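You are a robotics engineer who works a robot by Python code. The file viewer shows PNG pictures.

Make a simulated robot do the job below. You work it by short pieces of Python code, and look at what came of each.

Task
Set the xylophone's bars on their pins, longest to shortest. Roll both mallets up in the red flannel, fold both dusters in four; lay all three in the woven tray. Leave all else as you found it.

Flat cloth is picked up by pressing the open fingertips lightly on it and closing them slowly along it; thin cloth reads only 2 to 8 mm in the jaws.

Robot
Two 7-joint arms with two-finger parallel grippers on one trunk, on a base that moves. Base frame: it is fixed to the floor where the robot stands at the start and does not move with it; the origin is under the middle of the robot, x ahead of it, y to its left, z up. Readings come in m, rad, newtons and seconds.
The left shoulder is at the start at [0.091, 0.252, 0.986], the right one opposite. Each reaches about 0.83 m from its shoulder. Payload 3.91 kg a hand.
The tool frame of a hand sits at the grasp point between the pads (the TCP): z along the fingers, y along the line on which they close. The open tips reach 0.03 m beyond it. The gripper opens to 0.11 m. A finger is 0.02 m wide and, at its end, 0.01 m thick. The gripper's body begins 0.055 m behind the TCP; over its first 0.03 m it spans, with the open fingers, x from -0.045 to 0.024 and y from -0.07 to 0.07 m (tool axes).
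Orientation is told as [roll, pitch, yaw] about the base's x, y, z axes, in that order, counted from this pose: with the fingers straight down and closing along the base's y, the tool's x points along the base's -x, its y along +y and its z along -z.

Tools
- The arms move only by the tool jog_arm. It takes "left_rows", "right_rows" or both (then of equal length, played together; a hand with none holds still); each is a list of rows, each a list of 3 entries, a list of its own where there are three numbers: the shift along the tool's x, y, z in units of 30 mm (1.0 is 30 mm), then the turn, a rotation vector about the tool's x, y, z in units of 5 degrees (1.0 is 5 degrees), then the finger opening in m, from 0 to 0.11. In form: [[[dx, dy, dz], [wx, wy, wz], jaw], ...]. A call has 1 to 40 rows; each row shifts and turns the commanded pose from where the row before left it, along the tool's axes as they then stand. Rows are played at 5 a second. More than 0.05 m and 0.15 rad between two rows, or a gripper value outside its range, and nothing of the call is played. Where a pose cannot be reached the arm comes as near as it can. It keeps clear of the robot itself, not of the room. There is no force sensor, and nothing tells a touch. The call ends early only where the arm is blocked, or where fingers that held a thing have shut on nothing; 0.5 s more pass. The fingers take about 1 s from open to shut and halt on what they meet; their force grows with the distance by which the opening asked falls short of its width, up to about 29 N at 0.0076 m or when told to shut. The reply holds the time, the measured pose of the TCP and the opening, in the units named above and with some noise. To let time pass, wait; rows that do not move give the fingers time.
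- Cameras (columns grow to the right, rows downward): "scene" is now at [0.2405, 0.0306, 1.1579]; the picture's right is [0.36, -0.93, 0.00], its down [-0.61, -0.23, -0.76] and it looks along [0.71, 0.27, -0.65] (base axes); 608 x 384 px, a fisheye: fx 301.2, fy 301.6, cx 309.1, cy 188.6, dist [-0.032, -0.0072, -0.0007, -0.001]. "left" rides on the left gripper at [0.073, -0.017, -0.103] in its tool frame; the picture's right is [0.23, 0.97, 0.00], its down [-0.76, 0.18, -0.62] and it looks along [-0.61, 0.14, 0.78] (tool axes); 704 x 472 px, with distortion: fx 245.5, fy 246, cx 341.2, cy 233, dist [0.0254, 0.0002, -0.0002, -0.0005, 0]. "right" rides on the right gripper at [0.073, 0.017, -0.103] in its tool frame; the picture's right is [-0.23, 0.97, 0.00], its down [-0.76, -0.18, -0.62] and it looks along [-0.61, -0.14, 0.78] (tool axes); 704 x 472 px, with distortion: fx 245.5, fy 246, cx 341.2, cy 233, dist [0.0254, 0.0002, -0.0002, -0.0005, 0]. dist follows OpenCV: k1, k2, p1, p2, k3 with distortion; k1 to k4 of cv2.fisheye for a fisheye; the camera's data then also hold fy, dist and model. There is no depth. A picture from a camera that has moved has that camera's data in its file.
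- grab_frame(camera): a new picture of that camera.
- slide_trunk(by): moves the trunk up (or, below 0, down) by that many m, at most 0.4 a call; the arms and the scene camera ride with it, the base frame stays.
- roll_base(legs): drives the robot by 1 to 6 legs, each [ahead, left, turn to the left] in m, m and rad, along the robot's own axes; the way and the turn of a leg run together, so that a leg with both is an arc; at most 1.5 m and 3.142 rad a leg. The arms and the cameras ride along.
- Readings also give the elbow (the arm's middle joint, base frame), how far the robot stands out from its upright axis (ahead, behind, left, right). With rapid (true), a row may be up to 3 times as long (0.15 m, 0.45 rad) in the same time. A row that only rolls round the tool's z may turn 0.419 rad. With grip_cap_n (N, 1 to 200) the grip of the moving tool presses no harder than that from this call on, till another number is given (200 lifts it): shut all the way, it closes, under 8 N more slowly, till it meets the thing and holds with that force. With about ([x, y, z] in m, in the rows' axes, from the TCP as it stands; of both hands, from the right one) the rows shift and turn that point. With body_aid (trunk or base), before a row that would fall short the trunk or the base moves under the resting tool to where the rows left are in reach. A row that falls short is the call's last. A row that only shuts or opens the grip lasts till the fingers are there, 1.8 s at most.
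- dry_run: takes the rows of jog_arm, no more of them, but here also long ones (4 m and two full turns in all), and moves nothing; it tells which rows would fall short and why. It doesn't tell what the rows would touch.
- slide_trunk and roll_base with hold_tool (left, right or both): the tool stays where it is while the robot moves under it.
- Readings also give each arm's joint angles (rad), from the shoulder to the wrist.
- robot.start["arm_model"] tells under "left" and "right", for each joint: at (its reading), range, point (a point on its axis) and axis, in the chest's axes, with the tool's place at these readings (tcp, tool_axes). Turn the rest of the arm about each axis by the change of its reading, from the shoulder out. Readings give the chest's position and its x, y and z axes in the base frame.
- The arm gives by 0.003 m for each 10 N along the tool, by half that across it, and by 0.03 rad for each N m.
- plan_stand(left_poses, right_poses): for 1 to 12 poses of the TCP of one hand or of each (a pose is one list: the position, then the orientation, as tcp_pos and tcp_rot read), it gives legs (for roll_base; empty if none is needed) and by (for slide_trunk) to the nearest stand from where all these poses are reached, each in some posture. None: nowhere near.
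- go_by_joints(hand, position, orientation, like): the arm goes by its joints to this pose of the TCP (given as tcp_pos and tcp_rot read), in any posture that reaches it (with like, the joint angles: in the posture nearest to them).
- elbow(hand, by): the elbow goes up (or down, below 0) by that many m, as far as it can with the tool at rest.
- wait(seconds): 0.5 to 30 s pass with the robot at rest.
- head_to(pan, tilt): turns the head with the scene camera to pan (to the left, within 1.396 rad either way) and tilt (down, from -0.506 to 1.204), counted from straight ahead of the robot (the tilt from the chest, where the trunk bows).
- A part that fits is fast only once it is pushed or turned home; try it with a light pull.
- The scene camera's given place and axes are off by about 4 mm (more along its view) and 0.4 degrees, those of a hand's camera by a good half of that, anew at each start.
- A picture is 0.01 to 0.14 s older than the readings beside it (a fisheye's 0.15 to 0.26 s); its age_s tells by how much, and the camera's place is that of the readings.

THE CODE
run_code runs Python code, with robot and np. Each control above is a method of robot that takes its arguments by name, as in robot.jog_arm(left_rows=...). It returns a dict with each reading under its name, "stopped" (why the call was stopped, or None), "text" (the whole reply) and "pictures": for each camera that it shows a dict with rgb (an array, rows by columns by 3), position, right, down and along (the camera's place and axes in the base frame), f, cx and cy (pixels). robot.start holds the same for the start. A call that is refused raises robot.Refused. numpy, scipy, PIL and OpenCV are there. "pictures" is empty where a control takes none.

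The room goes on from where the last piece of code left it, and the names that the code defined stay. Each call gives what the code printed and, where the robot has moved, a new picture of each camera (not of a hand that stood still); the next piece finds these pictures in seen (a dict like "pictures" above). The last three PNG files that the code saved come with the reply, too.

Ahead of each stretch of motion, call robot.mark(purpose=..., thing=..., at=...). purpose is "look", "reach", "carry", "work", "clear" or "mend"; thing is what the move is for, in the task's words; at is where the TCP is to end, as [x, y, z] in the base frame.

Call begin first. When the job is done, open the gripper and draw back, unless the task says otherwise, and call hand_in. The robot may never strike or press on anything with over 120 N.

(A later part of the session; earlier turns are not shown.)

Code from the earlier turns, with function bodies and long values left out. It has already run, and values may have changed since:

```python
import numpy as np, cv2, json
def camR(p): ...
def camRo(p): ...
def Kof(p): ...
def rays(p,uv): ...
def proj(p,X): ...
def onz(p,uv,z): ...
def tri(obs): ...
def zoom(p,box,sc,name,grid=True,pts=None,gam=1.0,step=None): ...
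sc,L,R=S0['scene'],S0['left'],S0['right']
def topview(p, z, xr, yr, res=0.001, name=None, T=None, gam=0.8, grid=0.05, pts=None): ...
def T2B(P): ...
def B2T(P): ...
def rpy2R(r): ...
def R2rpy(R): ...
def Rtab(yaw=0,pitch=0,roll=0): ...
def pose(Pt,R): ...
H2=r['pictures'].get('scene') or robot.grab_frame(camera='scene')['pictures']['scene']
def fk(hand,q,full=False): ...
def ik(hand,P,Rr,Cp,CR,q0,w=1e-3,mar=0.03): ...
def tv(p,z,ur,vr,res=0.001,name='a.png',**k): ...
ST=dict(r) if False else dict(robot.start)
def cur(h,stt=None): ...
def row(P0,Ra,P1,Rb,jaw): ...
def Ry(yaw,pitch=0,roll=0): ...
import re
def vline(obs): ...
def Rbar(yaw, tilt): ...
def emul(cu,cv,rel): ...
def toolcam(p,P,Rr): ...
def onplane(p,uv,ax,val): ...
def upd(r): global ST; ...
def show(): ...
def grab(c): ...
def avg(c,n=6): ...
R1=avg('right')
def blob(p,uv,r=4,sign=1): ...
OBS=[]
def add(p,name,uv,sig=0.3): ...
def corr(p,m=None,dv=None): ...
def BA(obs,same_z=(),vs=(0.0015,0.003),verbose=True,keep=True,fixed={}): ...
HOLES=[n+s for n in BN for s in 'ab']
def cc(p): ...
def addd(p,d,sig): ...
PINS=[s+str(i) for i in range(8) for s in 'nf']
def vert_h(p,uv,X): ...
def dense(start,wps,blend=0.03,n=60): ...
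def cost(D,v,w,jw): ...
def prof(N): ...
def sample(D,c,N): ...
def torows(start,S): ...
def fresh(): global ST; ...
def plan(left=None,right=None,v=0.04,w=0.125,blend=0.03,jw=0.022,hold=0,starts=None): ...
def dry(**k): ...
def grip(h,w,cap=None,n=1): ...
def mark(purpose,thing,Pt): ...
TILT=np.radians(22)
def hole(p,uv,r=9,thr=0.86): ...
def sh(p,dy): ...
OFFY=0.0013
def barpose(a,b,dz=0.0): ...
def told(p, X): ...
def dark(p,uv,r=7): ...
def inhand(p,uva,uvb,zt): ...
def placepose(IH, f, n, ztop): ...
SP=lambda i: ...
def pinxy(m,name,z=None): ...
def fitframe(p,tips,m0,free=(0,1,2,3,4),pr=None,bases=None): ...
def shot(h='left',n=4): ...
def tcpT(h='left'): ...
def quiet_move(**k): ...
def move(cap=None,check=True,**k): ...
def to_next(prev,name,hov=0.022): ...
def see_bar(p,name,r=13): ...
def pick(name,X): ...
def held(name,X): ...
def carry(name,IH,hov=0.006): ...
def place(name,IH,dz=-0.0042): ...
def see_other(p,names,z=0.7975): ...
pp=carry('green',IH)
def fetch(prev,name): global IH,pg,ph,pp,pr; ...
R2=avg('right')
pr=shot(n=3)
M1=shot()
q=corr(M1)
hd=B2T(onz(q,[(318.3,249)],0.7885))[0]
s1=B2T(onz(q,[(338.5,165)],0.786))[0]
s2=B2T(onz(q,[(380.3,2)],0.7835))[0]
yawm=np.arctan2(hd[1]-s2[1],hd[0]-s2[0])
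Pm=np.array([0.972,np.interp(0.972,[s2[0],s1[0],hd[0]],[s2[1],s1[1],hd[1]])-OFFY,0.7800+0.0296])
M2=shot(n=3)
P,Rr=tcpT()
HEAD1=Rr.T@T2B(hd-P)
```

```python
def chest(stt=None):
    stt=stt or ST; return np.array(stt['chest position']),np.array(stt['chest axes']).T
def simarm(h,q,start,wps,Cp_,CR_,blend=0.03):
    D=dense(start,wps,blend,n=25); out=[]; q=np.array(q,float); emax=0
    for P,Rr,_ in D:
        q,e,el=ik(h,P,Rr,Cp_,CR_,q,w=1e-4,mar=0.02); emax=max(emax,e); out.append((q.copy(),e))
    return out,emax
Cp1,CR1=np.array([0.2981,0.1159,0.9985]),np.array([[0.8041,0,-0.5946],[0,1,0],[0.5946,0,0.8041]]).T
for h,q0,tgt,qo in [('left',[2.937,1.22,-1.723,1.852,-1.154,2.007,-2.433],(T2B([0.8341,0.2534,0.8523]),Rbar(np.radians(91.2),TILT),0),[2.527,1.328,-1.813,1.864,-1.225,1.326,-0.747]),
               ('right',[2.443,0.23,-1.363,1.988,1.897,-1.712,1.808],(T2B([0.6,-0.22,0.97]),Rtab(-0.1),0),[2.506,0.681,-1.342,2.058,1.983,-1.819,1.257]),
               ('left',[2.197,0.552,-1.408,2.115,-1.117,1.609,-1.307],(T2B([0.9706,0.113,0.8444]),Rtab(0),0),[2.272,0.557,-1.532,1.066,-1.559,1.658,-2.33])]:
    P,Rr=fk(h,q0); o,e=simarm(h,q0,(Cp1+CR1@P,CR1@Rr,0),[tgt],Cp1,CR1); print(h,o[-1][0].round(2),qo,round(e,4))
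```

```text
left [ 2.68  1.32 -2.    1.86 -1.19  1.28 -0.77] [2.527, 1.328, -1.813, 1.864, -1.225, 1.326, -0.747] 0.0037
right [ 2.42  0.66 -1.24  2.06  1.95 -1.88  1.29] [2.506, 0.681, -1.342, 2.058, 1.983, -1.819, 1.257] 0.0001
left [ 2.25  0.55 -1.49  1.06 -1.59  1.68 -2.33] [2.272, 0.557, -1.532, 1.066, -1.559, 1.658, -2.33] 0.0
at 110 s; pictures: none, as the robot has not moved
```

```python
P,Rr=tcpT(); Pi=np.array([0.68,-0.02,0.89])
mark("carry","mallet",Pi)
move(left=[(P+[0,0,0.075],Rr),(Pi,Rtab(np.pi/2))],blend=0.04)
r=upd(robot.slide_trunk(by=0.2,hold_tool='both')); print(r['text'])
r=upd(robot.head_to(pan=0.0,tilt=0.95)); show()
H4=avg('scene',3); print(B2T(H4['position']),B2T(H4['along']))
zoom(H4,(0,0,608,384),2.8,'a.png',gam=.7)
```

```text
time: 117.7
left_tcp_pos: [0.6556, 0.1812, 0.8882]
left_tcp_rot: [-0.002, 0.002, 1.873]
left_gripper_width: 0.0067
left_joint angles: [1.916, 0.393, -1.873, 1.826, -1.677, 1.276, 0.185]
left_elbow: [0.5912, 0.4691, 1.17]
right_tcp_pos: [0.6383, -0.0324, 0.9687]
right_tcp_rot: [-0.001, 0.003, 0.201]
right_gripper_width: 0.1101
right_joint angles: [1.969, 0.691, -1.691, 2.059, 1.541, -1.473, 1.168]
right_elbow: [0.5479, -0.3251, 1.1909]
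trunk travel left (down, up): [-0.446, 0.069]
robot x, y, heading: [0.2241, 0.1167, 0.001]
stands out: [0.49, 0.28, 0.42, 0.51]
chest position: [0.2542, 0.1161, 1.1947]
chest axes: [[0.9318, 0.0, -0.3631], [0.0, 1.0, 0.0], [0.3631, 0.0, 0.9318]]
head pan, tilt: [0.7, 0.848]
left T [ 0.6798 -0.021   0.8886] rpy [-0.1  0.1 90.1] w 0.0067 q [1.918, 0.393, -1.871, 1.826, -1.677, 1.276, 0.185] el [0.7033 0.2733 1.1709]
right T [ 0.6003 -0.2195  0.9697] rpy [-0.2  0.1 -5.7] w 0.1101 q [1.969, 0.691, -1.691, 2.059, 1.543, -1.475, 1.169] el [ 0.4274 -0.4725  1.1909]
base [0.2486 0.0453] -0.299 chest [0.2542, 0.116, 1.1947] t 119.2
[ 0.4018 -0.0029  1.3538] [ 0.5563 -0.1719 -0.8131]
at 119 s; pictures: scene, left, a.png
```

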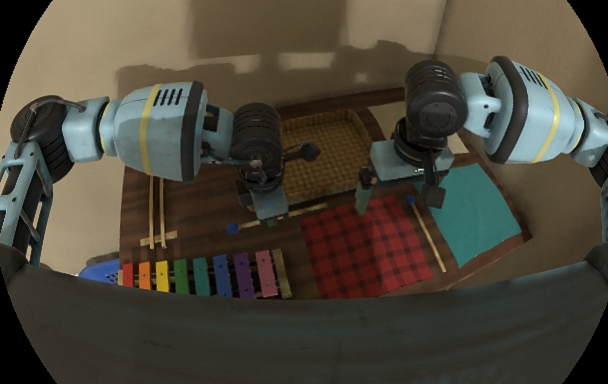

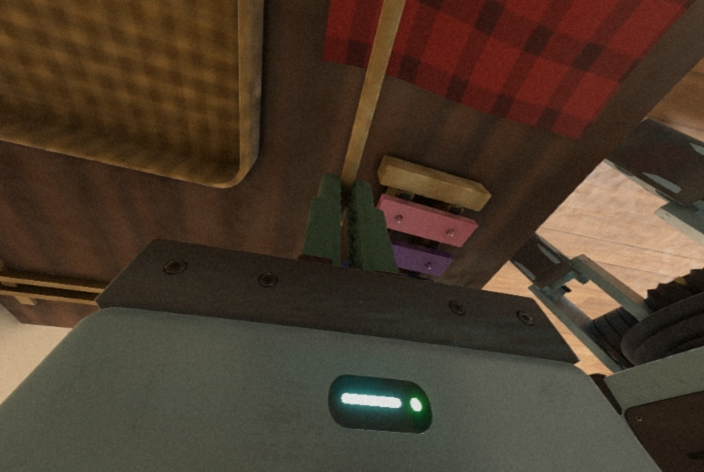

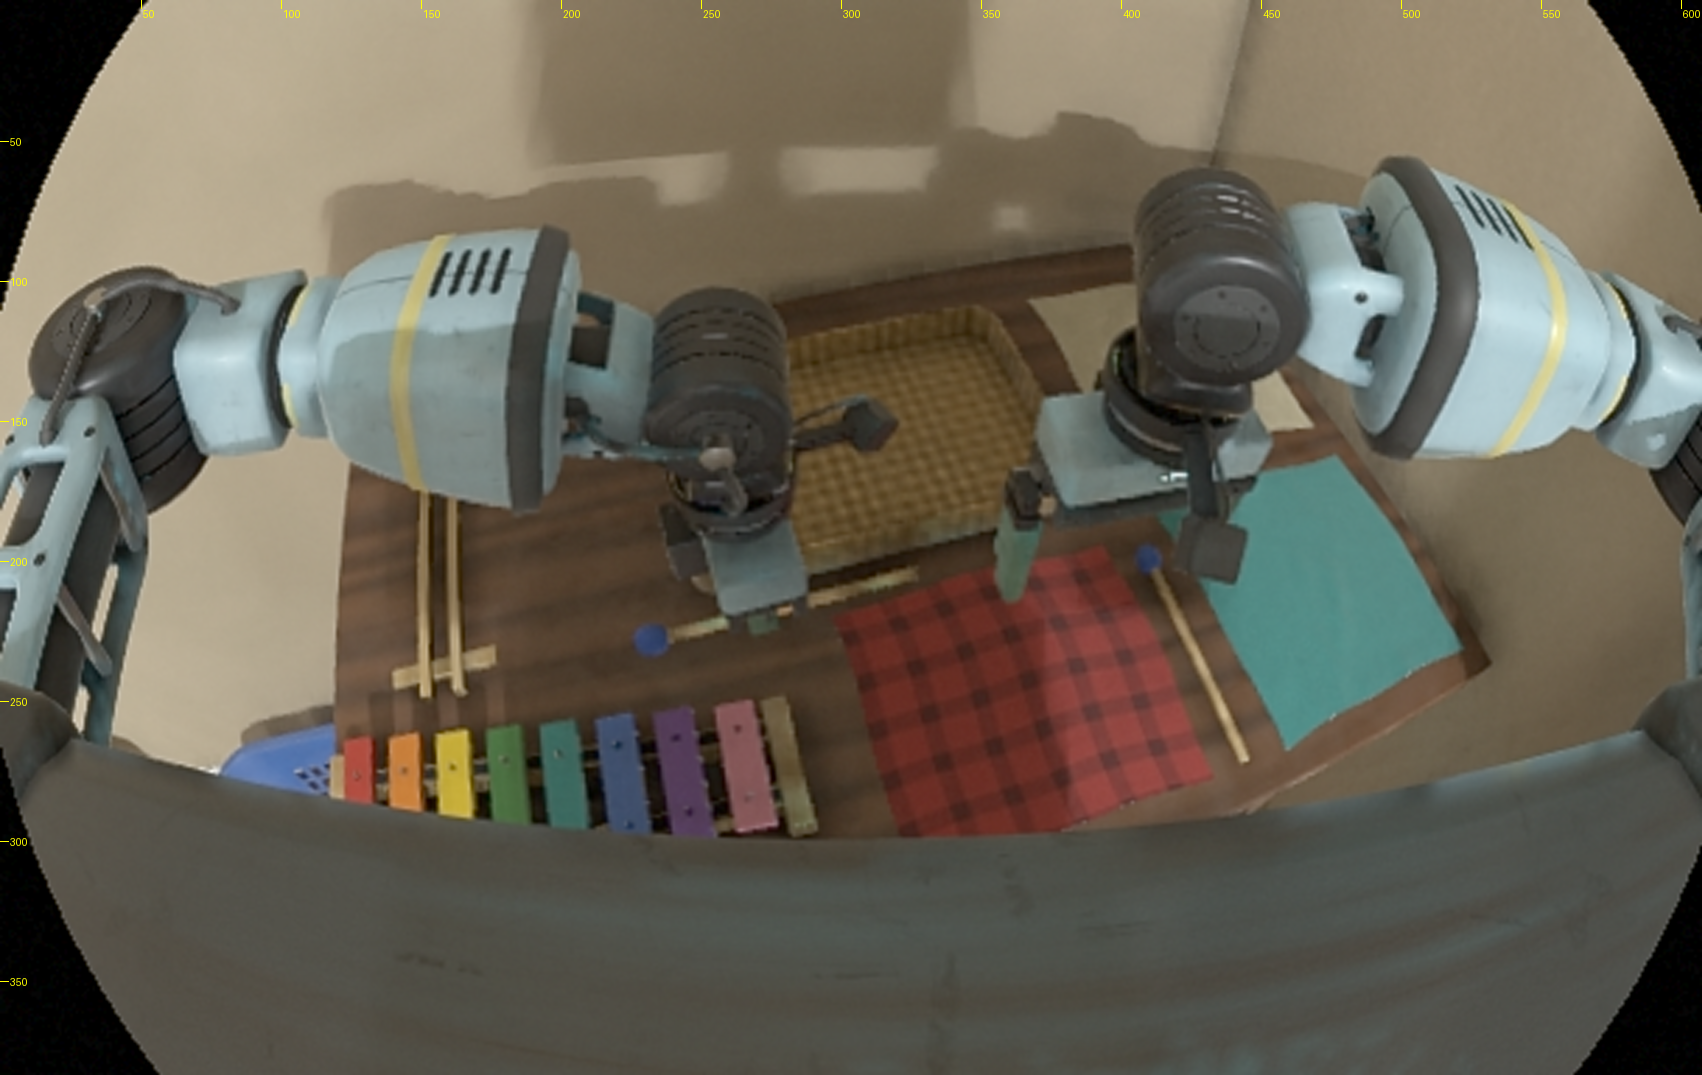

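```python
def armpts(h,q,Cp_,CR_):
    P,Rr,pts,_=fk(h,q,True); W=Cp_+pts@CR_.T; return B2T(np.vstack([W[1],W[3],W[5],Cp_+CR_@P]))
def clear_(pt):
    u,v=pt[0],pt[1]; dd=np.hypot(max(u-0.30,0),max(v+0.54,0)); return min(dd,v+0.655,1.097-u)
def armclear(h,q,Cp_,CR_):
    S,E,W,T=armpts(h,q,Cp_,CR_); m=9
    for a,b,r0,r1 in((S,E,0.065,0.07),(E,E+(W-E)*0.7,0.07,0.068),(W,W,0.062,0.062)):
        for s in np.linspace(0,1,8): m=min(m,clear_(a+(b-a)*s)-(r0+(r1-r0)*s))
    return m
def swivel(h,q,dz,Cp_,CR_):
    q=np.array(q,float); P,Rr=fk(h,q); P=Cp_+CR_@P;Rr=CR_@Rr; z0=armpts(h,q,Cp_,CR_)[1,2]
    for _ in range(200):
        z=armpts(h,q,Cp_,CR_)[1,2]
        if abs(z-z0)>=abs(dz): break
        p,R_,pts,axs=fk(h,q,True); J=np.r_[np.cross(axs,p-pts).T,axs.T]; n=np.linalg.svd(J)[2][-1]
        if (armpts(h,q+0.01*n,Cp_,CR_)[1,2]-z)*dz<0: n=-n
        q,_,_=ik(h,P,Rr,Cp_,CR_,q+0.02*n,w=1e-4,mar=0.02)
    return q
def simseq(h,seq,q=None,Cp_=None,CR_=None,verbose=True):
    if Cp_ is None: Cp_,CR_=chest()
    q=np.array(ST[h+'_joint angles'] if q is None else q)
    for it in seq:
        if np.isscalar(it): q=swivel(h,q,it,Cp_,CR_); cl=armclear(h,q,Cp_,CR_); e=0; lab='elbow'
        else:
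            P,Rr=fk(h,q); o,e=simarm(h,q,(Cp_+CR_@P,CR_@Rr,0),[(T2B(it[0]),it[1],0)],Cp_,CR_); q=o[-1][0]; cl=min(armclear(h,x[0],Cp_,CR_) for x in o[::3]+o[-1:]); lab=np.round(it[0],3)
        if verbose: print(h[0],lab,'q',q.round(2),'el',armpts(h,q,Cp_,CR_)[1].round(2),'clear %.3f err %.3f'%(cl,e))
    return q
VC=-0.195; HS=0.089; T2=np.radians(13)
RL=Rbar(np.pi/2,T2); RR=Rbar(-np.pi/2,T2)
seq=[([0.61,-0.345,0.86],Rtab(0)),([0.61,-0.345,0.81],Rtab(0)),([0.635,-0.21,0.83],Rtab(-np.pi/2)),([0.71,VC-HS,0.81],RR),([0.61,VC-HS,0.83],RR),([0.50,VC-HS,0.81],RR),([0.6,VC-HS,0.93],RR),([0.74,VC-HS,0.82],RR)]
simseq('right',seq); print(); simseq('right',[-0.1]+seq); print()
simseq('left',[([0.652,-0.18,0.81],Rtab(np.pi/2)),([0.71,VC+HS,0.81],RL),([0.50,VC+HS,0.81],RL),([0.74,VC+HS,0.82],RL)])
```

```text
r [ 0.61  -0.345  0.86 ] q [ 1.8   0.89 -1.81  1.85  1.38 -1.26  0.69] el [ 0.37 -0.51  1.15] clear 0.004 err 0.000
r [ 0.61  -0.345  0.81 ] q [ 1.72  0.85 -1.84  1.77  1.32 -1.17  0.69] el [ 0.37 -0.5   1.13] clear 0.004 err 0.000
r [ 0.635 -0.21   0.83 ] q [ 1.63  0.57 -1.68  1.79  1.24 -1.36  2.54] el [ 0.44 -0.44  1.09] clear 0.015 err 0.000
r [ 0.71  -0.284  0.81 ] q [ 1.57  0.58 -1.56  1.34  1.52 -1.21  2.  ] el [ 0.44 -0.44  1.08] clear 0.092 err 0.000
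r [ 0.61  -0.284  0.83 ] q [ 1.55  0.85 -1.59  1.82  1.43 -1.2   2.22] el [ 0.37 -0.5   1.1 ] clear 0.008 err 0.000
r [ 0.5   -0.284  0.81 ] q [ 1.45  1.09 -1.66  2.15  1.24 -1.11  2.35] el [ 0.29 -0.53  1.1 ] clear -0.056 err 0.000
r [ 0.6   -0.284  0.93 ] q [ 1.71  0.93 -1.5   1.97  1.56 -1.36  2.29] el [ 0.35 -0.51  1.14] clear -0.056 err 0.000
r [ 0.74  -0.284  0.82 ] q [ 1.59  0.5  -1.54  1.2   1.55 -1.25  1.94] el [ 0.46 -0.42  1.08] clear -0.009 err 0.000

r elbow q [ 1.55  0.65 -1.2   2.06  1.35 -1.82  1.13] el [ 0.42 -0.46  1.09] clear 0.075 err 0.000
r [ 0.61  -0.345  0.86 ] q [ 1.39  0.88 -1.26  1.85  1.2  -1.53  0.62] el [ 0.34 -0.5   1.07] clear -0.010 err 0.000
r [ 0.61  -0.345  0.81 ] q [ 1.32  0.85 -1.3   1.77  1.13 -1.44  0.59] el [ 0.34 -0.49  1.05] clear -0.010 err 0.000
r [ 0.635 -0.21   0.83 ] q [ 1.21  0.51 -1.13  1.79  0.96 -1.72  2.37] el [ 0.4  -0.41  0.99] clear -0.005 err 0.000
r [ 0.71  -0.284  0.81 ] q [ 1.25  0.5  -1.01  1.34  1.16 -1.51  1.93] el [ 0.41 -0.41  1.01] clear 0.089 err 0.000
r [ 0.61  -0.284  0.83 ] q [ 1.1   0.75 -0.97  1.82  1.19 -1.54  2.13] el [ 0.33 -0.47  1.  ] clear 0.012 err 0.000
r [ 0.5   -0.284  0.81 ] q [ 0.87  1.01 -0.97  2.15  1.13 -1.4   2.23] el [ 0.25 -0.5   1.02] clear -0.030 err 0.000
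r [ 0.6   -0.284  0.93 ] q [ 1.23  0.8  -0.88  1.97  1.35 -1.72  2.25] el [ 0.34 -0.48  1.04] clear -0.030 err 0.000
r [ 0.74  -0.284  0.82 ] q [ 1.32  0.42 -1.02  1.2   1.17 -1.52  1.88] el [ 0.44 -0.4   1.02] clear 0.003 err 0.000

l [ 0.652 -0.18   0.81 ] q [ 1.72 -0.13 -1.88  1.19 -1.68  1.23  0.1 ] el [0.65 0.11 1.11] clear 0.324 err 0.000
l [ 0.71  -0.106  0.81 ] q [ 1.72  0.24 -1.86  1.47 -1.77  0.99  0.04] el [0.69 0.22 1.11] clear 0.325 err 0.000
l [ 0.5   -0.106  0.81 ] q [ 1.64  0.09 -1.94  1.96 -2.17  1.17  0.76] el [0.67 0.18 1.08] clear 0.325 err 0.000
l [ 0.74  -0.106  0.82 ] q [ 1.74  0.23 -1.84  1.39 -1.7   1.   -0.07] el [0.69 0.22 1.11] clear 0.295 err 0.000
at 119 s; pictures: none, as the robot has not moved
```

```python
for pre in ([-0.15],[-0.2],[0.12],[0.2]):
    simseq('right',pre+seq); print()
simseq('right',[([0.61,-0.25,0.88],Rtab(0)),-0.2]+seq)
```

```text
r elbow q [ 1.38  0.58 -1.    2.06  1.25 -1.99  1.08] el [ 0.42 -0.44  1.05] clear 0.084 err 0.000
r [ 0.61  -0.345  0.86 ] q [ 1.21  0.83 -1.03  1.85  1.11 -1.66  0.56] el [ 0.34 -0.49  1.04] clear -0.005 err 0.000
r [ 0.61  -0.345  0.81 ] q [ 1.15  0.81 -1.07  1.77  1.04 -1.56  0.53] el [ 0.33 -0.48  1.02] clear -0.005 err 0.000
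r [ 0.635 -0.21   0.83 ] q [ 1.03  0.41 -0.89  1.79  0.78 -1.87  2.23] el [ 0.39 -0.38  0.95] clear 0.000 err 0.000
r [ 0.71  -0.284  0.81 ] q [ 1.12  0.4  -0.75  1.34  0.97 -1.65  1.85] el [ 0.41 -0.39  0.97] clear 0.109 err 0.000
r [ 0.61  -0.284  0.83 ] q [ 0.91  0.62 -0.68  1.82  1.03 -1.73  2.03] el [ 0.32 -0.43  0.96] clear 0.043 err 0.000
r [ 0.5   -0.284  0.81 ] q [ 0.6   0.85 -0.61  2.15  1.03 -1.61  2.12] el [ 0.22 -0.46  0.97] clear 0.008 err 0.000
r [ 0.6   -0.284  0.93 ] q [ 1.04  0.65 -0.6   1.97  1.21 -1.93  2.19] el [ 0.35 -0.45  0.99] clear 0.008 err 0.000
r [ 0.74  -0.284  0.82 ] q [ 1.21  0.34 -0.78  1.2   0.98 -1.64  1.81] el [ 0.44 -0.37  0.99] clear 0.034 err 0.000

r elbow q [ 1.38  0.58 -1.    2.06  1.25 -1.99  1.08] el [ 0.42 -0.44  1.05] clear 0.084 err 0.000
r [ 0.61  -0.345  0.86 ] q [ 1.21  0.83 -1.03  1.85  1.11 -1.66  0.56] el [ 0.34 -0.49  1.04] clear -0.005 err 0.000
r [ 0.61  -0.345  0.81 ] q [ 1.15  0.81 -1.07  1.77  1.04 -1.56  0.53] el [ 0.33 -0.48  1.02] clear -0.005 err 0.000
r [ 0.635 -0.21   0.83 ] q [ 1.03  0.41 -0.89  1.79  0.78 -1.87  2.23] el [ 0.39 -0.38  0.95] clear 0.000 err 0.000
r [ 0.71  -0.284  0.81 ] q [ 1.12  0.4  -0.75  1.34  0.97 -1.65  1.85] el [ 0.41 -0.39  0.97] clear 0.109 err 0.000
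r [ 0.61  -0.284  0.83 ] q [ 0.91  0.62 -0.68  1.82  1.03 -1.73  2.03] el [ 0.32 -0.43  0.96] clear 0.043 err 0.000
r [ 0.5   -0.284  0.81 ] q [ 0.6   0.85 -0.61  2.15  1.03 -1.61  2.12] el [ 0.22 -0.46  0.97] clear 0.008 err 0.000
r [ 0.6   -0.284  0.93 ] q [ 1.04  0.65 -0.6   1.97  1.21 -1.93  2.19] el [ 0.35 -0.45  0.99] clear 0.008 err 0.000
r [ 0.74  -0.284  0.82 ] q [ 1.21  0.34 -0.78  1.2   0.98 -1.64  1.81] el [ 0.44 -0.37  0.99] clear 0.034 err 0.000

r elbow q [ 2.43  0.53 -2.24  2.06  1.79 -1.04  1.12] el [ 0.44 -0.43  1.31] clear 0.104 err 0.000
r [ 0.61  -0.345  0.86 ] q [ 2.23  0.71 -2.41  1.85  1.63 -0.89  0.72] el [ 0.41 -0.48  1.24] clear 0.054 err 0.000
r [ 0.61  -0.345  0.81 ] q [ 2.11  0.67 -2.43  1.77  1.57 -0.81  0.74] el [ 0.43 -0.47  1.21] clear 0.054 err 0.000
r [ 0.635 -0.21   0.83 ] q [ 2.1   0.38 -2.31  1.79  1.57 -0.88  2.63] el [ 0.49 -0.4   1.22] clear 0.072 err 0.000
r [ 0.71  -0.284  0.81 ] q [ 1.9   0.5  -2.13  1.34  1.92 -0.9   1.95] el [ 0.47 -0.43  1.16] clear 0.125 err 0.000
r [ 0.61  -0.284  0.83 ] q [ 2.05  0.72 -2.26  1.82  1.71 -0.8   2.22] el [ 0.41 -0.48  1.2 ] clear 0.058 err 0.000
r [ 0.5   -0.284  0.81 ] q [ 2.07  0.91 -2.42  2.15  1.35 -0.72  2.49] el [ 0.36 -0.52  1.19] clear -0.009 err 0.000
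r [ 0.6   -0.284  0.93 ] q [ 2.27  0.82 -2.22  1.97  1.83 -0.96  2.24] el [ 0.38 -0.5   1.25] clear -0.009 err 0.000
r [ 0.74  -0.284  0.82 ] q [ 1.89  0.43 -2.1   1.2   2.   -0.96  1.87] el [ 0.48 -0.41  1.16] clear 0.021 err 0.000

r elbow q [ 2.66  0.31 -2.55  2.06  2.06 -0.73  0.98] el [ 0.44 -0.37  1.38] clear 0.155 err 0.000
r [ 0.61  -0.345  0.86 ] q [ 2.31  0.63 -2.55  1.85  1.71 -0.79  0.71] el [ 0.42 -0.47  1.26] clear 0.074 err 0.000
r [ 0.61  -0.345  0.81 ] q [ 2.18  0.6  -2.55  1.77  1.64 -0.72  0.74] el [ 0.44 -0.46  1.23] clear 0.074 err 0.000
r [ 0.635 -0.21   0.83 ] q [ 2.21  0.26 -2.48  1.79  1.71 -0.71  2.61] el [ 0.51 -0.37  1.25] clear 0.089 err 0.000
r [ 0.71  -0.284  0.81 ] q [ 1.96  0.46 -2.25  1.34  2.04 -0.83  1.91] el [ 0.48 -0.42  1.18] clear 0.135 err 0.000
r [ 0.61  -0.284  0.83 ] q [ 2.15  0.64 -2.43  1.82  1.83 -0.68  2.18] el [ 0.43 -0.47  1.22] clear 0.079 err 0.000
r [ 0.5   -0.284  0.81 ] q [ 2.15  0.84 -2.55  2.15  1.37 -0.63  2.52] el [ 0.37 -0.51  1.21] clear 0.012 err 0.000
r [ 0.6   -0.284  0.93 ] q [ 2.35  0.77 -2.34  1.97  1.89 -0.88  2.21] el [ 0.39 -0.49  1.27] clear 0.012 err 0.000
r [ 0.74  -0.284  0.82 ] q [ 1.93  0.41 -2.18  1.2   2.07 -0.92  1.84] el [ 0.49 -0.41  1.17] clear 0.032 err 0.000

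r [ 0.61 -0.25  0.88] q [ 1.83  0.72 -1.79  1.95  1.37 -1.33  0.97] el [ 0.42 -0.48  1.15] clear 0.063 err 0.000
r elbow q [ 1.03  0.52 -0.78  1.95  0.88 -1.99  0.66] el [ 0.37 -0.41  0.96] clear 0.077 err 0.000
r [ 0.61  -0.345  0.86 ] q [ 0.99  0.69 -0.7   1.85  0.93 -1.85  0.44] el [ 0.33 -0.45  0.98] clear 0.023 err 0.000
r [ 0.61  -0.345  0.81 ] q [ 0.93  0.68 -0.74  1.77  0.86 -1.74  0.4 ] el [ 0.32 -0.44  0.97] clear 0.023 err 0.000
r [ 0.635 -0.21   0.83 ] q [ 0.9   0.29 -0.7   1.79  0.59 -1.99  2.08] el [ 0.37 -0.34  0.92] clear 0.029 err 0.000
r [ 0.71  -0.284  0.81 ] q [ 1.04  0.29 -0.54  1.34  0.78 -1.77  1.76] el [ 0.41 -0.35  0.95] clear 0.140 err 0.000
r [ 0.61  -0.284  0.83 ] q [ 0.79  0.46 -0.45  1.82  0.85 -1.9   1.91] el [ 0.32 -0.38  0.92] clear 0.088 err 0.000
r [ 0.5   -0.284  0.81 ] q [ 0.45  0.62 -0.34  2.15  0.88 -1.84  1.96] el [ 0.21 -0.4   0.91] clear 0.068 err 0.000
r [ 0.6   -0.284  0.93 ] q [ 1.    0.6  -0.54  1.97  1.16 -1.99  2.16] el [ 0.35 -0.43  0.97] clear 0.045 err 0.000
r [ 0.74  -0.284  0.82 ] q [ 1.19  0.32 -0.73  1.2   0.94 -1.66  1.79] el [ 0.43 -0.37  0.98] clear 0.046 err 0.000
at 119 s; pictures: none, as the robot has not moved
```

```python
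Pm2=np.array([0.615,-0.342,0.85])
mark("reach","mallet",Pm2)
move(right=[([0.615,-0.26,0.875],Rtab(0),0.05)])
show()
r=upd(robot.elbow(hand='right',by=-0.19)); print([l for l in r['text'].split('\n') if not re.match(r'(time|left_|right_|trunk|robot x|chest|head)',l)]); show()
print(armclear('right',ST['right_joint angles'],*chest()))
simseq('right',seq)
```

```text
left T [ 0.6798 -0.0209  0.8886] rpy [-0.1  0.1 90.1] w 0.0067 q [1.916, 0.393, -1.873, 1.826, -1.677, 1.276, 0.185] el [0.7033 0.2733 1.1709]
right T [ 0.6154 -0.2609  0.8752] rpy [0.1 0.1 0.2] w 0.0502 q [1.817, 0.73, -1.792, 1.918, 1.377, -1.318, 0.92] el [ 0.4138 -0.4797  1.148 ]
base [0.2486 0.0453] -0.299 chest [0.254, 0.116, 1.1951] t 120.7
['stands out: [0.5, 0.28, 0.42, 0.48]']
left T [ 0.6799 -0.0209  0.8886] rpy [-0.1  0.1 90.1] w 0.0067 q [1.918, 0.393, -1.871, 1.827, -1.677, 1.276, 0.185] el [0.7033 0.2733 1.1709]
right T [ 0.6152 -0.2609  0.8755] rpy [ 0.  -0.1  0.1] w 0.0502 q [1.026, 0.529, -0.766, 1.925, 0.878, -1.967, 0.623] el [ 0.3655 -0.4127  0.9639]
base [0.2486 0.0453] -0.299 chest [0.2542, 0.116, 1.1948] t 122.8
0.07340508030665421
r [ 0.61  -0.345  0.86 ] q [ 0.98  0.69 -0.69  1.85  0.93 -1.86  0.44] el [ 0.33 -0.45  0.98] clear 0.024 err 0.000
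r [ 0.61  -0.345  0.81 ] q [ 0.93  0.67 -0.73  1.77  0.86 -1.74  0.4 ] el [ 0.32 -0.44  0.97] clear 0.024 err 0.000
r [ 0.635 -0.21   0.83 ] q [ 0.9   0.29 -0.7   1.79  0.59 -1.99  2.08] el [ 0.37 -0.34  0.92] clear 0.029 err 0.000
r [ 0.71  -0.284  0.81 ] q [ 1.03  0.29 -0.54  1.34  0.78 -1.77  1.76] el [ 0.41 -0.35  0.95] clear 0.140 err 0.000
r [ 0.61  -0.284  0.83 ] q [ 0.79  0.46 -0.45  1.82  0.85 -1.9   1.91] el [ 0.32 -0.38  0.92] clear 0.088 err 0.000
r [ 0.5   -0.284  0.81 ] q [ 0.44  0.62 -0.34  2.15  0.88 -1.84  1.96] el [ 0.21 -0.4   0.91] clear 0.068 err 0.000
r [ 0.6   -0.284  0.93 ] q [ 1.    0.6  -0.54  1.97  1.16 -1.99  2.16] el [ 0.35 -0.43  0.97] clear 0.045 err 0.000
r [ 0.74  -0.284  0.82 ] q [ 1.19  0.32 -0.73  1.2   0.94 -1.66  1.79] el [ 0.43 -0.37  0.98] clear 0.046 err 0.000
at 123 s; pictures: scene, right
```

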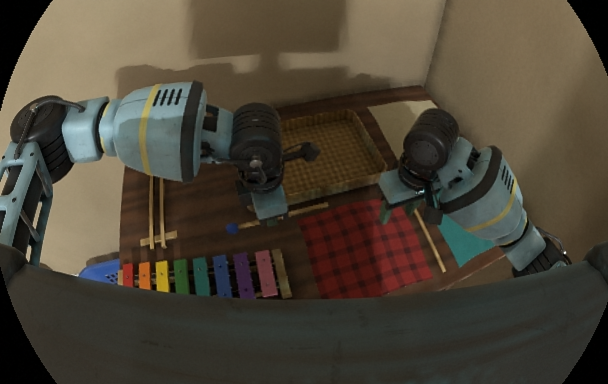

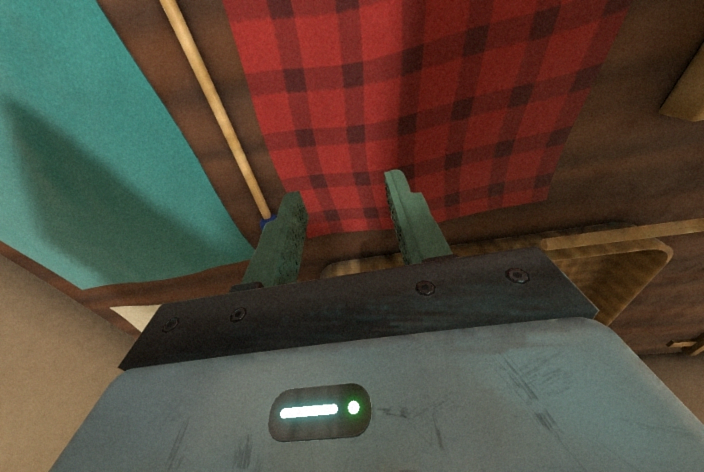

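```python
R3=shot('right'); L8=shot('left')
mark("carry","mallet",[0.652,-0.178,0.84])
move(left=[([0.652,-0.165,0.85],Rtab(np.pi/2))],right=[([0.618,-0.342,0.845],Rtab(0),0.036)],v=0.03)
show(); R4=shot('right'); L9=shot('left')
print(armclear('right',ST['right_joint angles'],*chest()))
zoom(R4,(100,0,704,300),3,'a.png',gam=.6,step=20)
zoom(L9,(100,0,704,300),3,'b.png',gam=.6,step=20)
zoom(R3,(100,0,704,300),3,'c.png',gam=.6,step=20)
```

```text
left T [ 0.6512 -0.1641  0.8501] rpy [-0.1  0.  90.1] w 0.0067 q [1.796, -0.051, -1.843, 1.346, -1.662, 1.281, 0.161] el [0.6675 0.1306 1.1301]
right T [ 0.6174 -0.3412  0.8448] rpy [-0.2  0.1 -0.1] w 0.0365 q [1.1, 0.749, -0.89, 1.803, 1.005, -1.721, 0.504] el [ 0.3377 -0.4655  1.005 ]
base [0.2486 0.0453] -0.299 chest [0.2543, 0.1161, 1.1943] t 124.8
0.012839946519737772
at 125 s; pictures: scene, right, left, a.png, b.png, c.png
```

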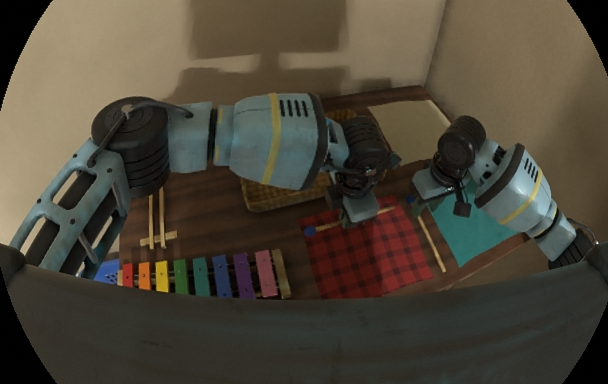

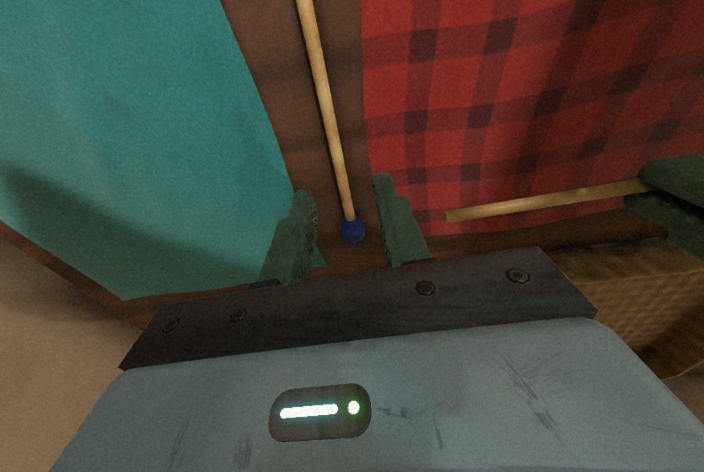

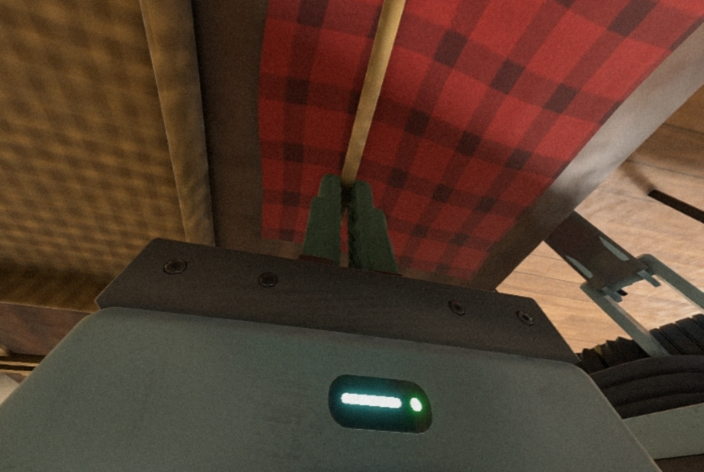

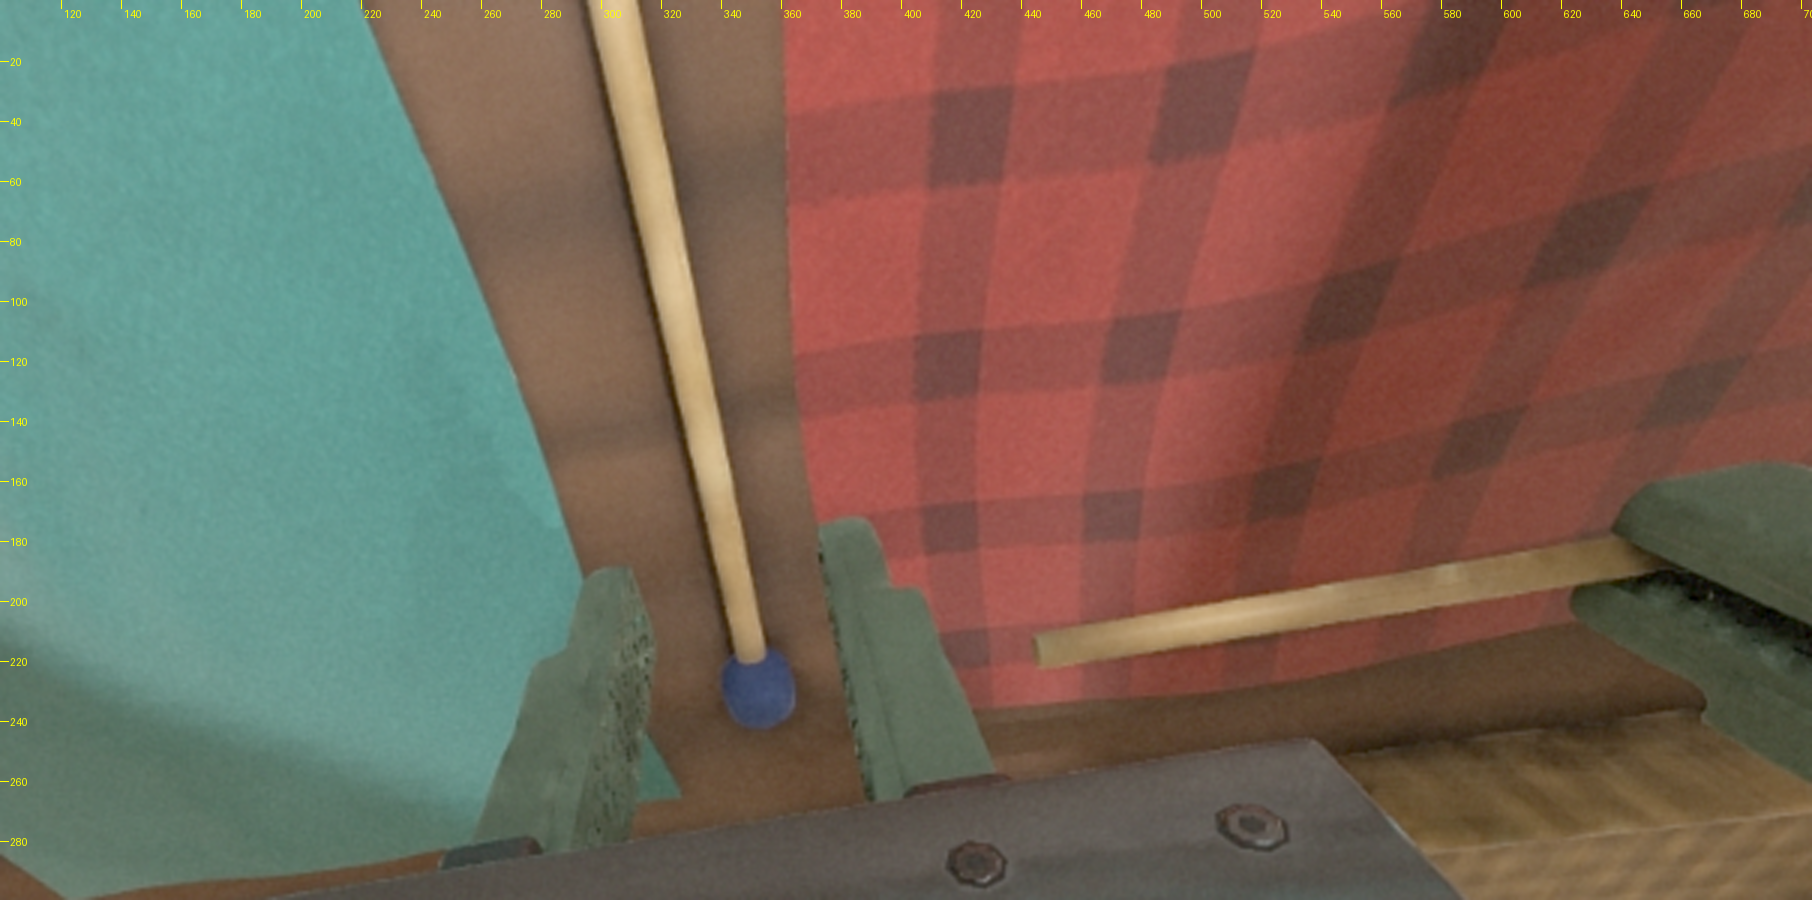

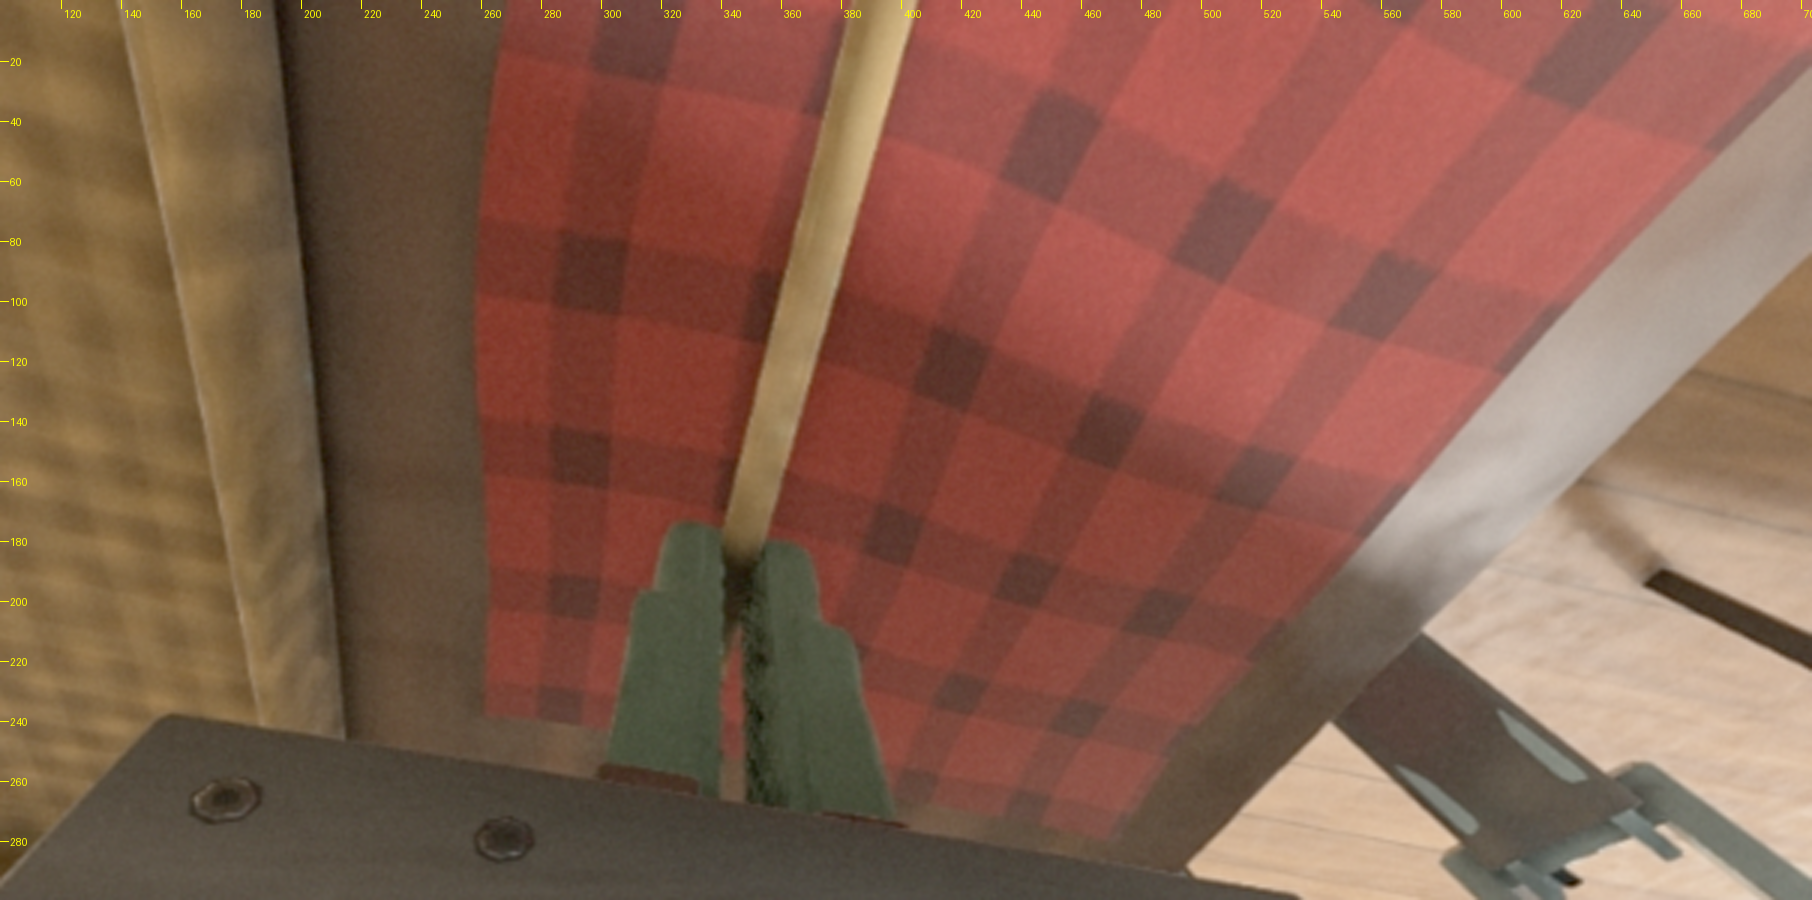

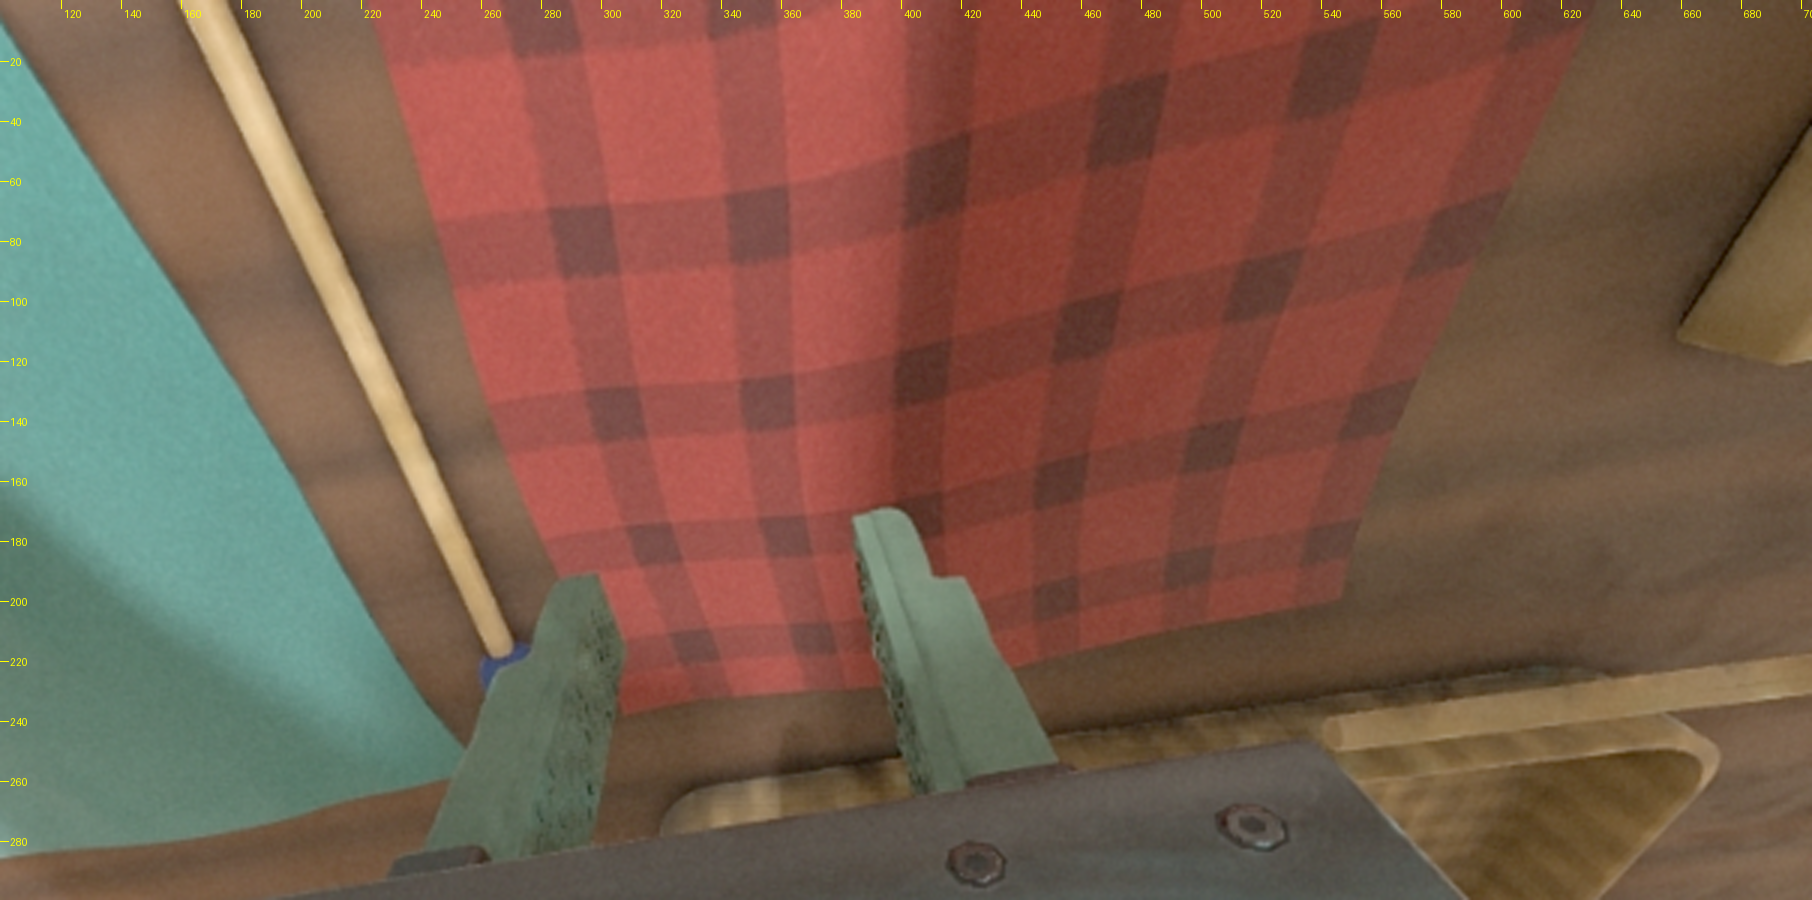

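```python
def square(p,uv,z=0.779):
    q=corr(p); c=B2T(onz(q,[uv],z))[0]
    for it in range(3):
        a=topview(q,z,(c[0]-0.016,c[0]+0.016),(c[1]-0.016,c[1]+0.016),0.0004,None,T=T2B,gam=1).astype(np.float32)[...,0]
        a=np.log(a+5); n0,n1=a.shape
        def ctr(pr):
            g=np.gradient(cv2.GaussianBlur(pr[None].astype(np.float32),(0,0),1.5)[0]); n=len(pr); h=n//2
            i=np.argmin(g[8:h])+8; j=np.argmax(g[h:-8])+h
            f=lambda k,s:(lambda w:(w*np.arange(k-4,k+5)).sum()/w.sum())(np.clip(s*g[k-4:k+5],1e-9,None)**2)
            return (f(i,-1)+f(j,1))/2
        iu=ctr(a[:,n1//2-10:n1//2+10].mean(1)); iv=ctr(a[n0//2-10:n0//2+10].mean(0))
        c=np.array([c[0]+0.016-iu*0.0004,c[1]+0.016-iv*0.0004,z])
    return proj(q,T2B(c))[0],c
sq={ 'R3':(R3,{'15':(294,80),'14':(353,75),'13':(412,59),'12':(475,40),'11':(544,21),'25':(305,137),'24':(355,133),'23':(407,124),'22':(462,108),'21':(520,95),'35':(318,181),'34':(362,179),'32':(453,160),'31':(503,148),'45':(331,215),'44':(370,212),'42':(452,198),'41':(496,188)}),
 'R4':(R4,{'15':(423,45),'25':(415,122),'35':(416,176),'14':(500,36),'24':(480,116),'34':(470,172),'23':(549,100),'33':(528,163),'22':(629,79),'32':(593,147),'31':(665,131)}),
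 'L9':(L9,{'43':(297,91),'42':(293,152),'41':(291,198),'24':(450,48),'23':(416,123),'22':(398,177),'14':(507,77),'13':(468,143),'12':(442,193),'11':(420,230),'04':(561,98),'03':(518,159),'02':(486,203),'01':(459,239)})}
G={}
for k,(p,d) in sq.items():
    for n,uv in d.items():
        uv2,c=square(p,uv); G.setdefault(n,[]).append((k,c[:2].round(4))); add(p,'q'+n,uv2,0.4)
for p in (R2,L8,pp):
    for n in list(G):
        uv=proj(corr(p),T2B(np.r_[G[n][0][1],0.779]))[0]
        ok=25<uv[0]<680 and 20<uv[1]<(215 if p is R2 else 225)
        if p is R2: ok=ok and not(uv[0]>425 and uv[1]>145)
        if p is L8: ok=ok and uv[0]>410
        if ok:
            uv2,c=square(p,uv); G[n].append(('x',c[:2].round(4))); add(p,'q'+n,uv2,0.4)
for n in sorted(G): print(n,[(k,c.tolist()) for k,c in G[n]])
QS=['q'+n for n in G if len(G[n])>1]
OBS2=[o for o in OBS if not o[1].startswith('q') or o[1] in QS]
PT2=BA(OBS2,[HOLES,PINS,QS+['fl_nl','fl_nr','fl_fl']],keep=False)
print('cloth z',np.mean([PT2[n][2] for n in QS]))
```

```text
01 [('L9', [0.5298, -0.1178]), ('x', [0.5286, -0.1163]), ('x', [0.5313, -0.1159])]
02 [('L9', [0.528, -0.1565]), ('x', [0.5298, -0.1551])]
03 [('L9', [0.5281, -0.1952]), ('x', [0.5309, -0.199])]
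04 [('L9', [0.5283, -0.2342]), ('x', [0.5312, -0.2381])]
11 [('R3', [0.5658, -0.1234]), ('L9', [0.5685, -0.1185]), ('x', [0.5715, -0.1219]), ('x', [0.5679, -0.1168]), ('x', [0.5704, -0.1163])]
12 [('R3', [0.5644, -0.1623]), ('L9', [0.5675, -0.1578]), ('x', [0.5702, -0.1615]), ('x', [0.5694, -0.1559])]
13 [('R3', [0.5652, -0.2015]), ('L9', [0.5685, -0.1974]), ('x', [0.5714, -0.2012])]
14 [('R3', [0.5645, -0.2412]), ('R4', [0.5644, -0.2428]), ('L9', [0.5681, -0.2374]), ('x', [0.5708, -0.2414])]
15 [('R3', [0.5587, -0.2811]), ('R4', [0.5588, -0.2822]), ('x', [0.5651, -0.2816])]
21 [('R3', [0.6038, -0.1276]), ('x', [0.61, -0.1256]), ('x', [0.6091, -0.1198])]
22 [('R3', [0.6034, -0.1671]), ('R4', [0.6027, -0.1696]), ('L9', [0.6069, -0.1621]), ('x', [0.6098, -0.1658]), ('x', [0.609, -0.1602])]
23 [('R3', [0.6049, -0.2069]), ('R4', [0.6044, -0.2091]), ('L9', [0.609, -0.2023]), ('x', [0.6115, -0.206])]
24 [('R3', [0.6033, -0.2465]), ('R4', [0.6029, -0.2482]), ('L9', [0.6075, -0.2422]), ('x', [0.6102, -0.2464])]
25 [('R3', [0.5969, -0.2862]), ('R4', [0.5968, -0.2874]), ('x', [0.604, -0.2864])]
31 [('R3', [0.6413, -0.1318]), ('R4', [0.6402, -0.1353]), ('x', [0.6484, -0.1291]), ('x', [0.6476, -0.1227])]
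32 [('R3', [0.6423, -0.1707]), ('R4', [0.6412, -0.1735]), ('x', [0.6495, -0.1688]), ('x', [0.6487, -0.1628])]
33 [('R4', [0.6434, -0.2119]), ('x', [0.6519, -0.2085])]
34 [('R3', [0.6416, -0.2481]), ('R4', [0.6408, -0.2498]), ('x', [0.6492, -0.2478])]
35 [('R3', [0.6354, -0.2869]), ('R4', [0.635, -0.2881]), ('x', [0.6431, -0.287])]
41 [('R3', [0.6789, -0.1316]), ('L9', [0.6845, -0.1251])]
42 [('R3', [0.6812, -0.1696]), ('L9', [0.6868, -0.1636]), ('x', [0.6896, -0.1673])]
43 [('L9', [0.6888, -0.202]), ('x', [0.6916, -0.2061])]
44 [('R3', [0.6792, -0.2457]), ('x', [0.6876, -0.2448])]
45 [('R3', [0.6736, -0.2841]), ('x', [0.6822, -0.2838])]
left [-0.6637  1.1229  1.067 ] [-0.1538 -0.0937  0.029 ]
right [ 1.3667  0.24   -1.5215] [-0.2582  0.2299 -0.1611]
scene [ 0.6039  6.4105 -2.0441] [-0.2898  0.5672  0.3845]
   left [-0.2  0.4 -0. ] [0.05 0.06 0.11] 0.13
   scene [ 0.3  0.5 -0.7] [-0.14  0.02  0.04] 0.41
   left [0.7 0.5 1. ] [0.12 0.   0.06] 0.56
   scene [-1.  -0.3 -0.2] [ 0.02  0.01 -0.03] 0.29
   right [-2.5 -0.6 -0.6] [-0.16  0.    0.13] 0.27
   right [ 0.5 -1.1  0.8] [-0.33 -0.02  0.23] 0.34
   scene [ 0.2 -0.3  0.5] [ 0.05 -0.01 -0.12] 0.29
   left [-0.1  0.1 -0.2] [ 0.01 -0.02  0.01] 0.1
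   left [-0.3 -0.4  0.1] [ 0.01 -0.13  0.03] 0.09
   left [ 0.8 -0.1 -1.6] [-0.01 -0.12 -0.11] 0.1
   right [0.7 2.2 1.2] [ 0.33 -0.46  0.34] 0.07
   right [1.7 2.3 2. ] [ 0.41 -0.3   0.19] 0.06
   left [0.1 0.3 0.8] [ 0.06 -0.03  0.01] 0.1
   right [-3.3  1.3 -0.2] [ 0.04  0.14 -0.05] 0.07
   left [ 0.5 -0.4 -0.3] [-0.02 -0.04  0.02] 0.03
   left [-0.5 -0.8  0. ] [ 0.   -0.05 -0.13] 0.06
cloth z 0.7784854252957936
at 125 s; pictures: none, as the robot has not moved
```

```python
RC0=toolcam(R4,*R4['tcp']); RC0['cam']='right'; RC=corr(RC0)
print('right front corner',tri([(sh(RC,-0.055),(252.5,200)),(sh(RC,-0.0251),(298.7,191)),(sh(RC,-0.01825),(309.5,188.5)),(sh(RC,0.055),(437,160)),(sh(RC,0.0251),(384,171.5)),(sh(RC,0.01825),(372.5,174))]))
print('edges L',B2T(onz(corr(L9),[(261,238),(258,90),(268,5),(470,279),(330,243)],0.7785)))
Pl=np.array([0.654+OFFY,-0.182,0.8125])
mark("carry","mallet",Pl)
move(left=[(Pl+[0,0,0.015],Rtab(np.pi/2)),(Pl,Rtab(np.pi/2))],v=0.016,blend=0.01)
mark("clear","mallet",[0.70,-0.03,0.87])
grip('left',0.022); La=shot(n=3)
RL=Rbar(np.pi/2,T2)
move(left=[(Pl+[0,0,0.04],Rtab(np.pi/2)),([0.70,-0.04,0.87],RL,0.035)],blend=0.02)
show(); Lb=shot(); R5=shot('right')
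zoom(Lb,(100,0,704,300),3,'a.png',gam=.6,step=20)
zoom(R5,(250,0,704,300),3,'b.png',gam=.6,step=20)
```

```text
right front corner (array([0.01  , 0.002 , 0.0263]), [array([-0.3, -0.3]), array([ 0.2, -1. ]), array([ 0.5, -0.8]), array([1.3, 0.5]), array([-0.6,  0.8]), array([-1.1,  0.8])])
edges L [[ 0.7067 -0.0766  0.7785]
 [ 0.7118 -0.1971  0.7785]
 [ 0.7072 -0.2368  0.7785]
 [ 0.4895 -0.0705  0.7785]
 [ 0.6437 -0.0854  0.7785]]
width 0.0218
left T [ 0.6992 -0.0404  0.8698] rpy [ 0.  12.9 90.1] w 0.0349 q [1.836, 0.464, -1.838, 1.801, -1.768, 1.066, 0.115] el [0.7002 0.2973 1.1448]
right T [ 0.6174 -0.3412  0.8448] rpy [-0.2  0.1 -0.1] w 0.0365 q [1.1, 0.749, -0.89, 1.803, 1.005, -1.723, 0.504] el [ 0.3377 -0.4655  1.005 ]
base [0.2486 0.0453] -0.299 chest [0.2545, 0.1158, 1.194] t 128.6
at 129 s; pictures: scene, left, a.png, b.png
```

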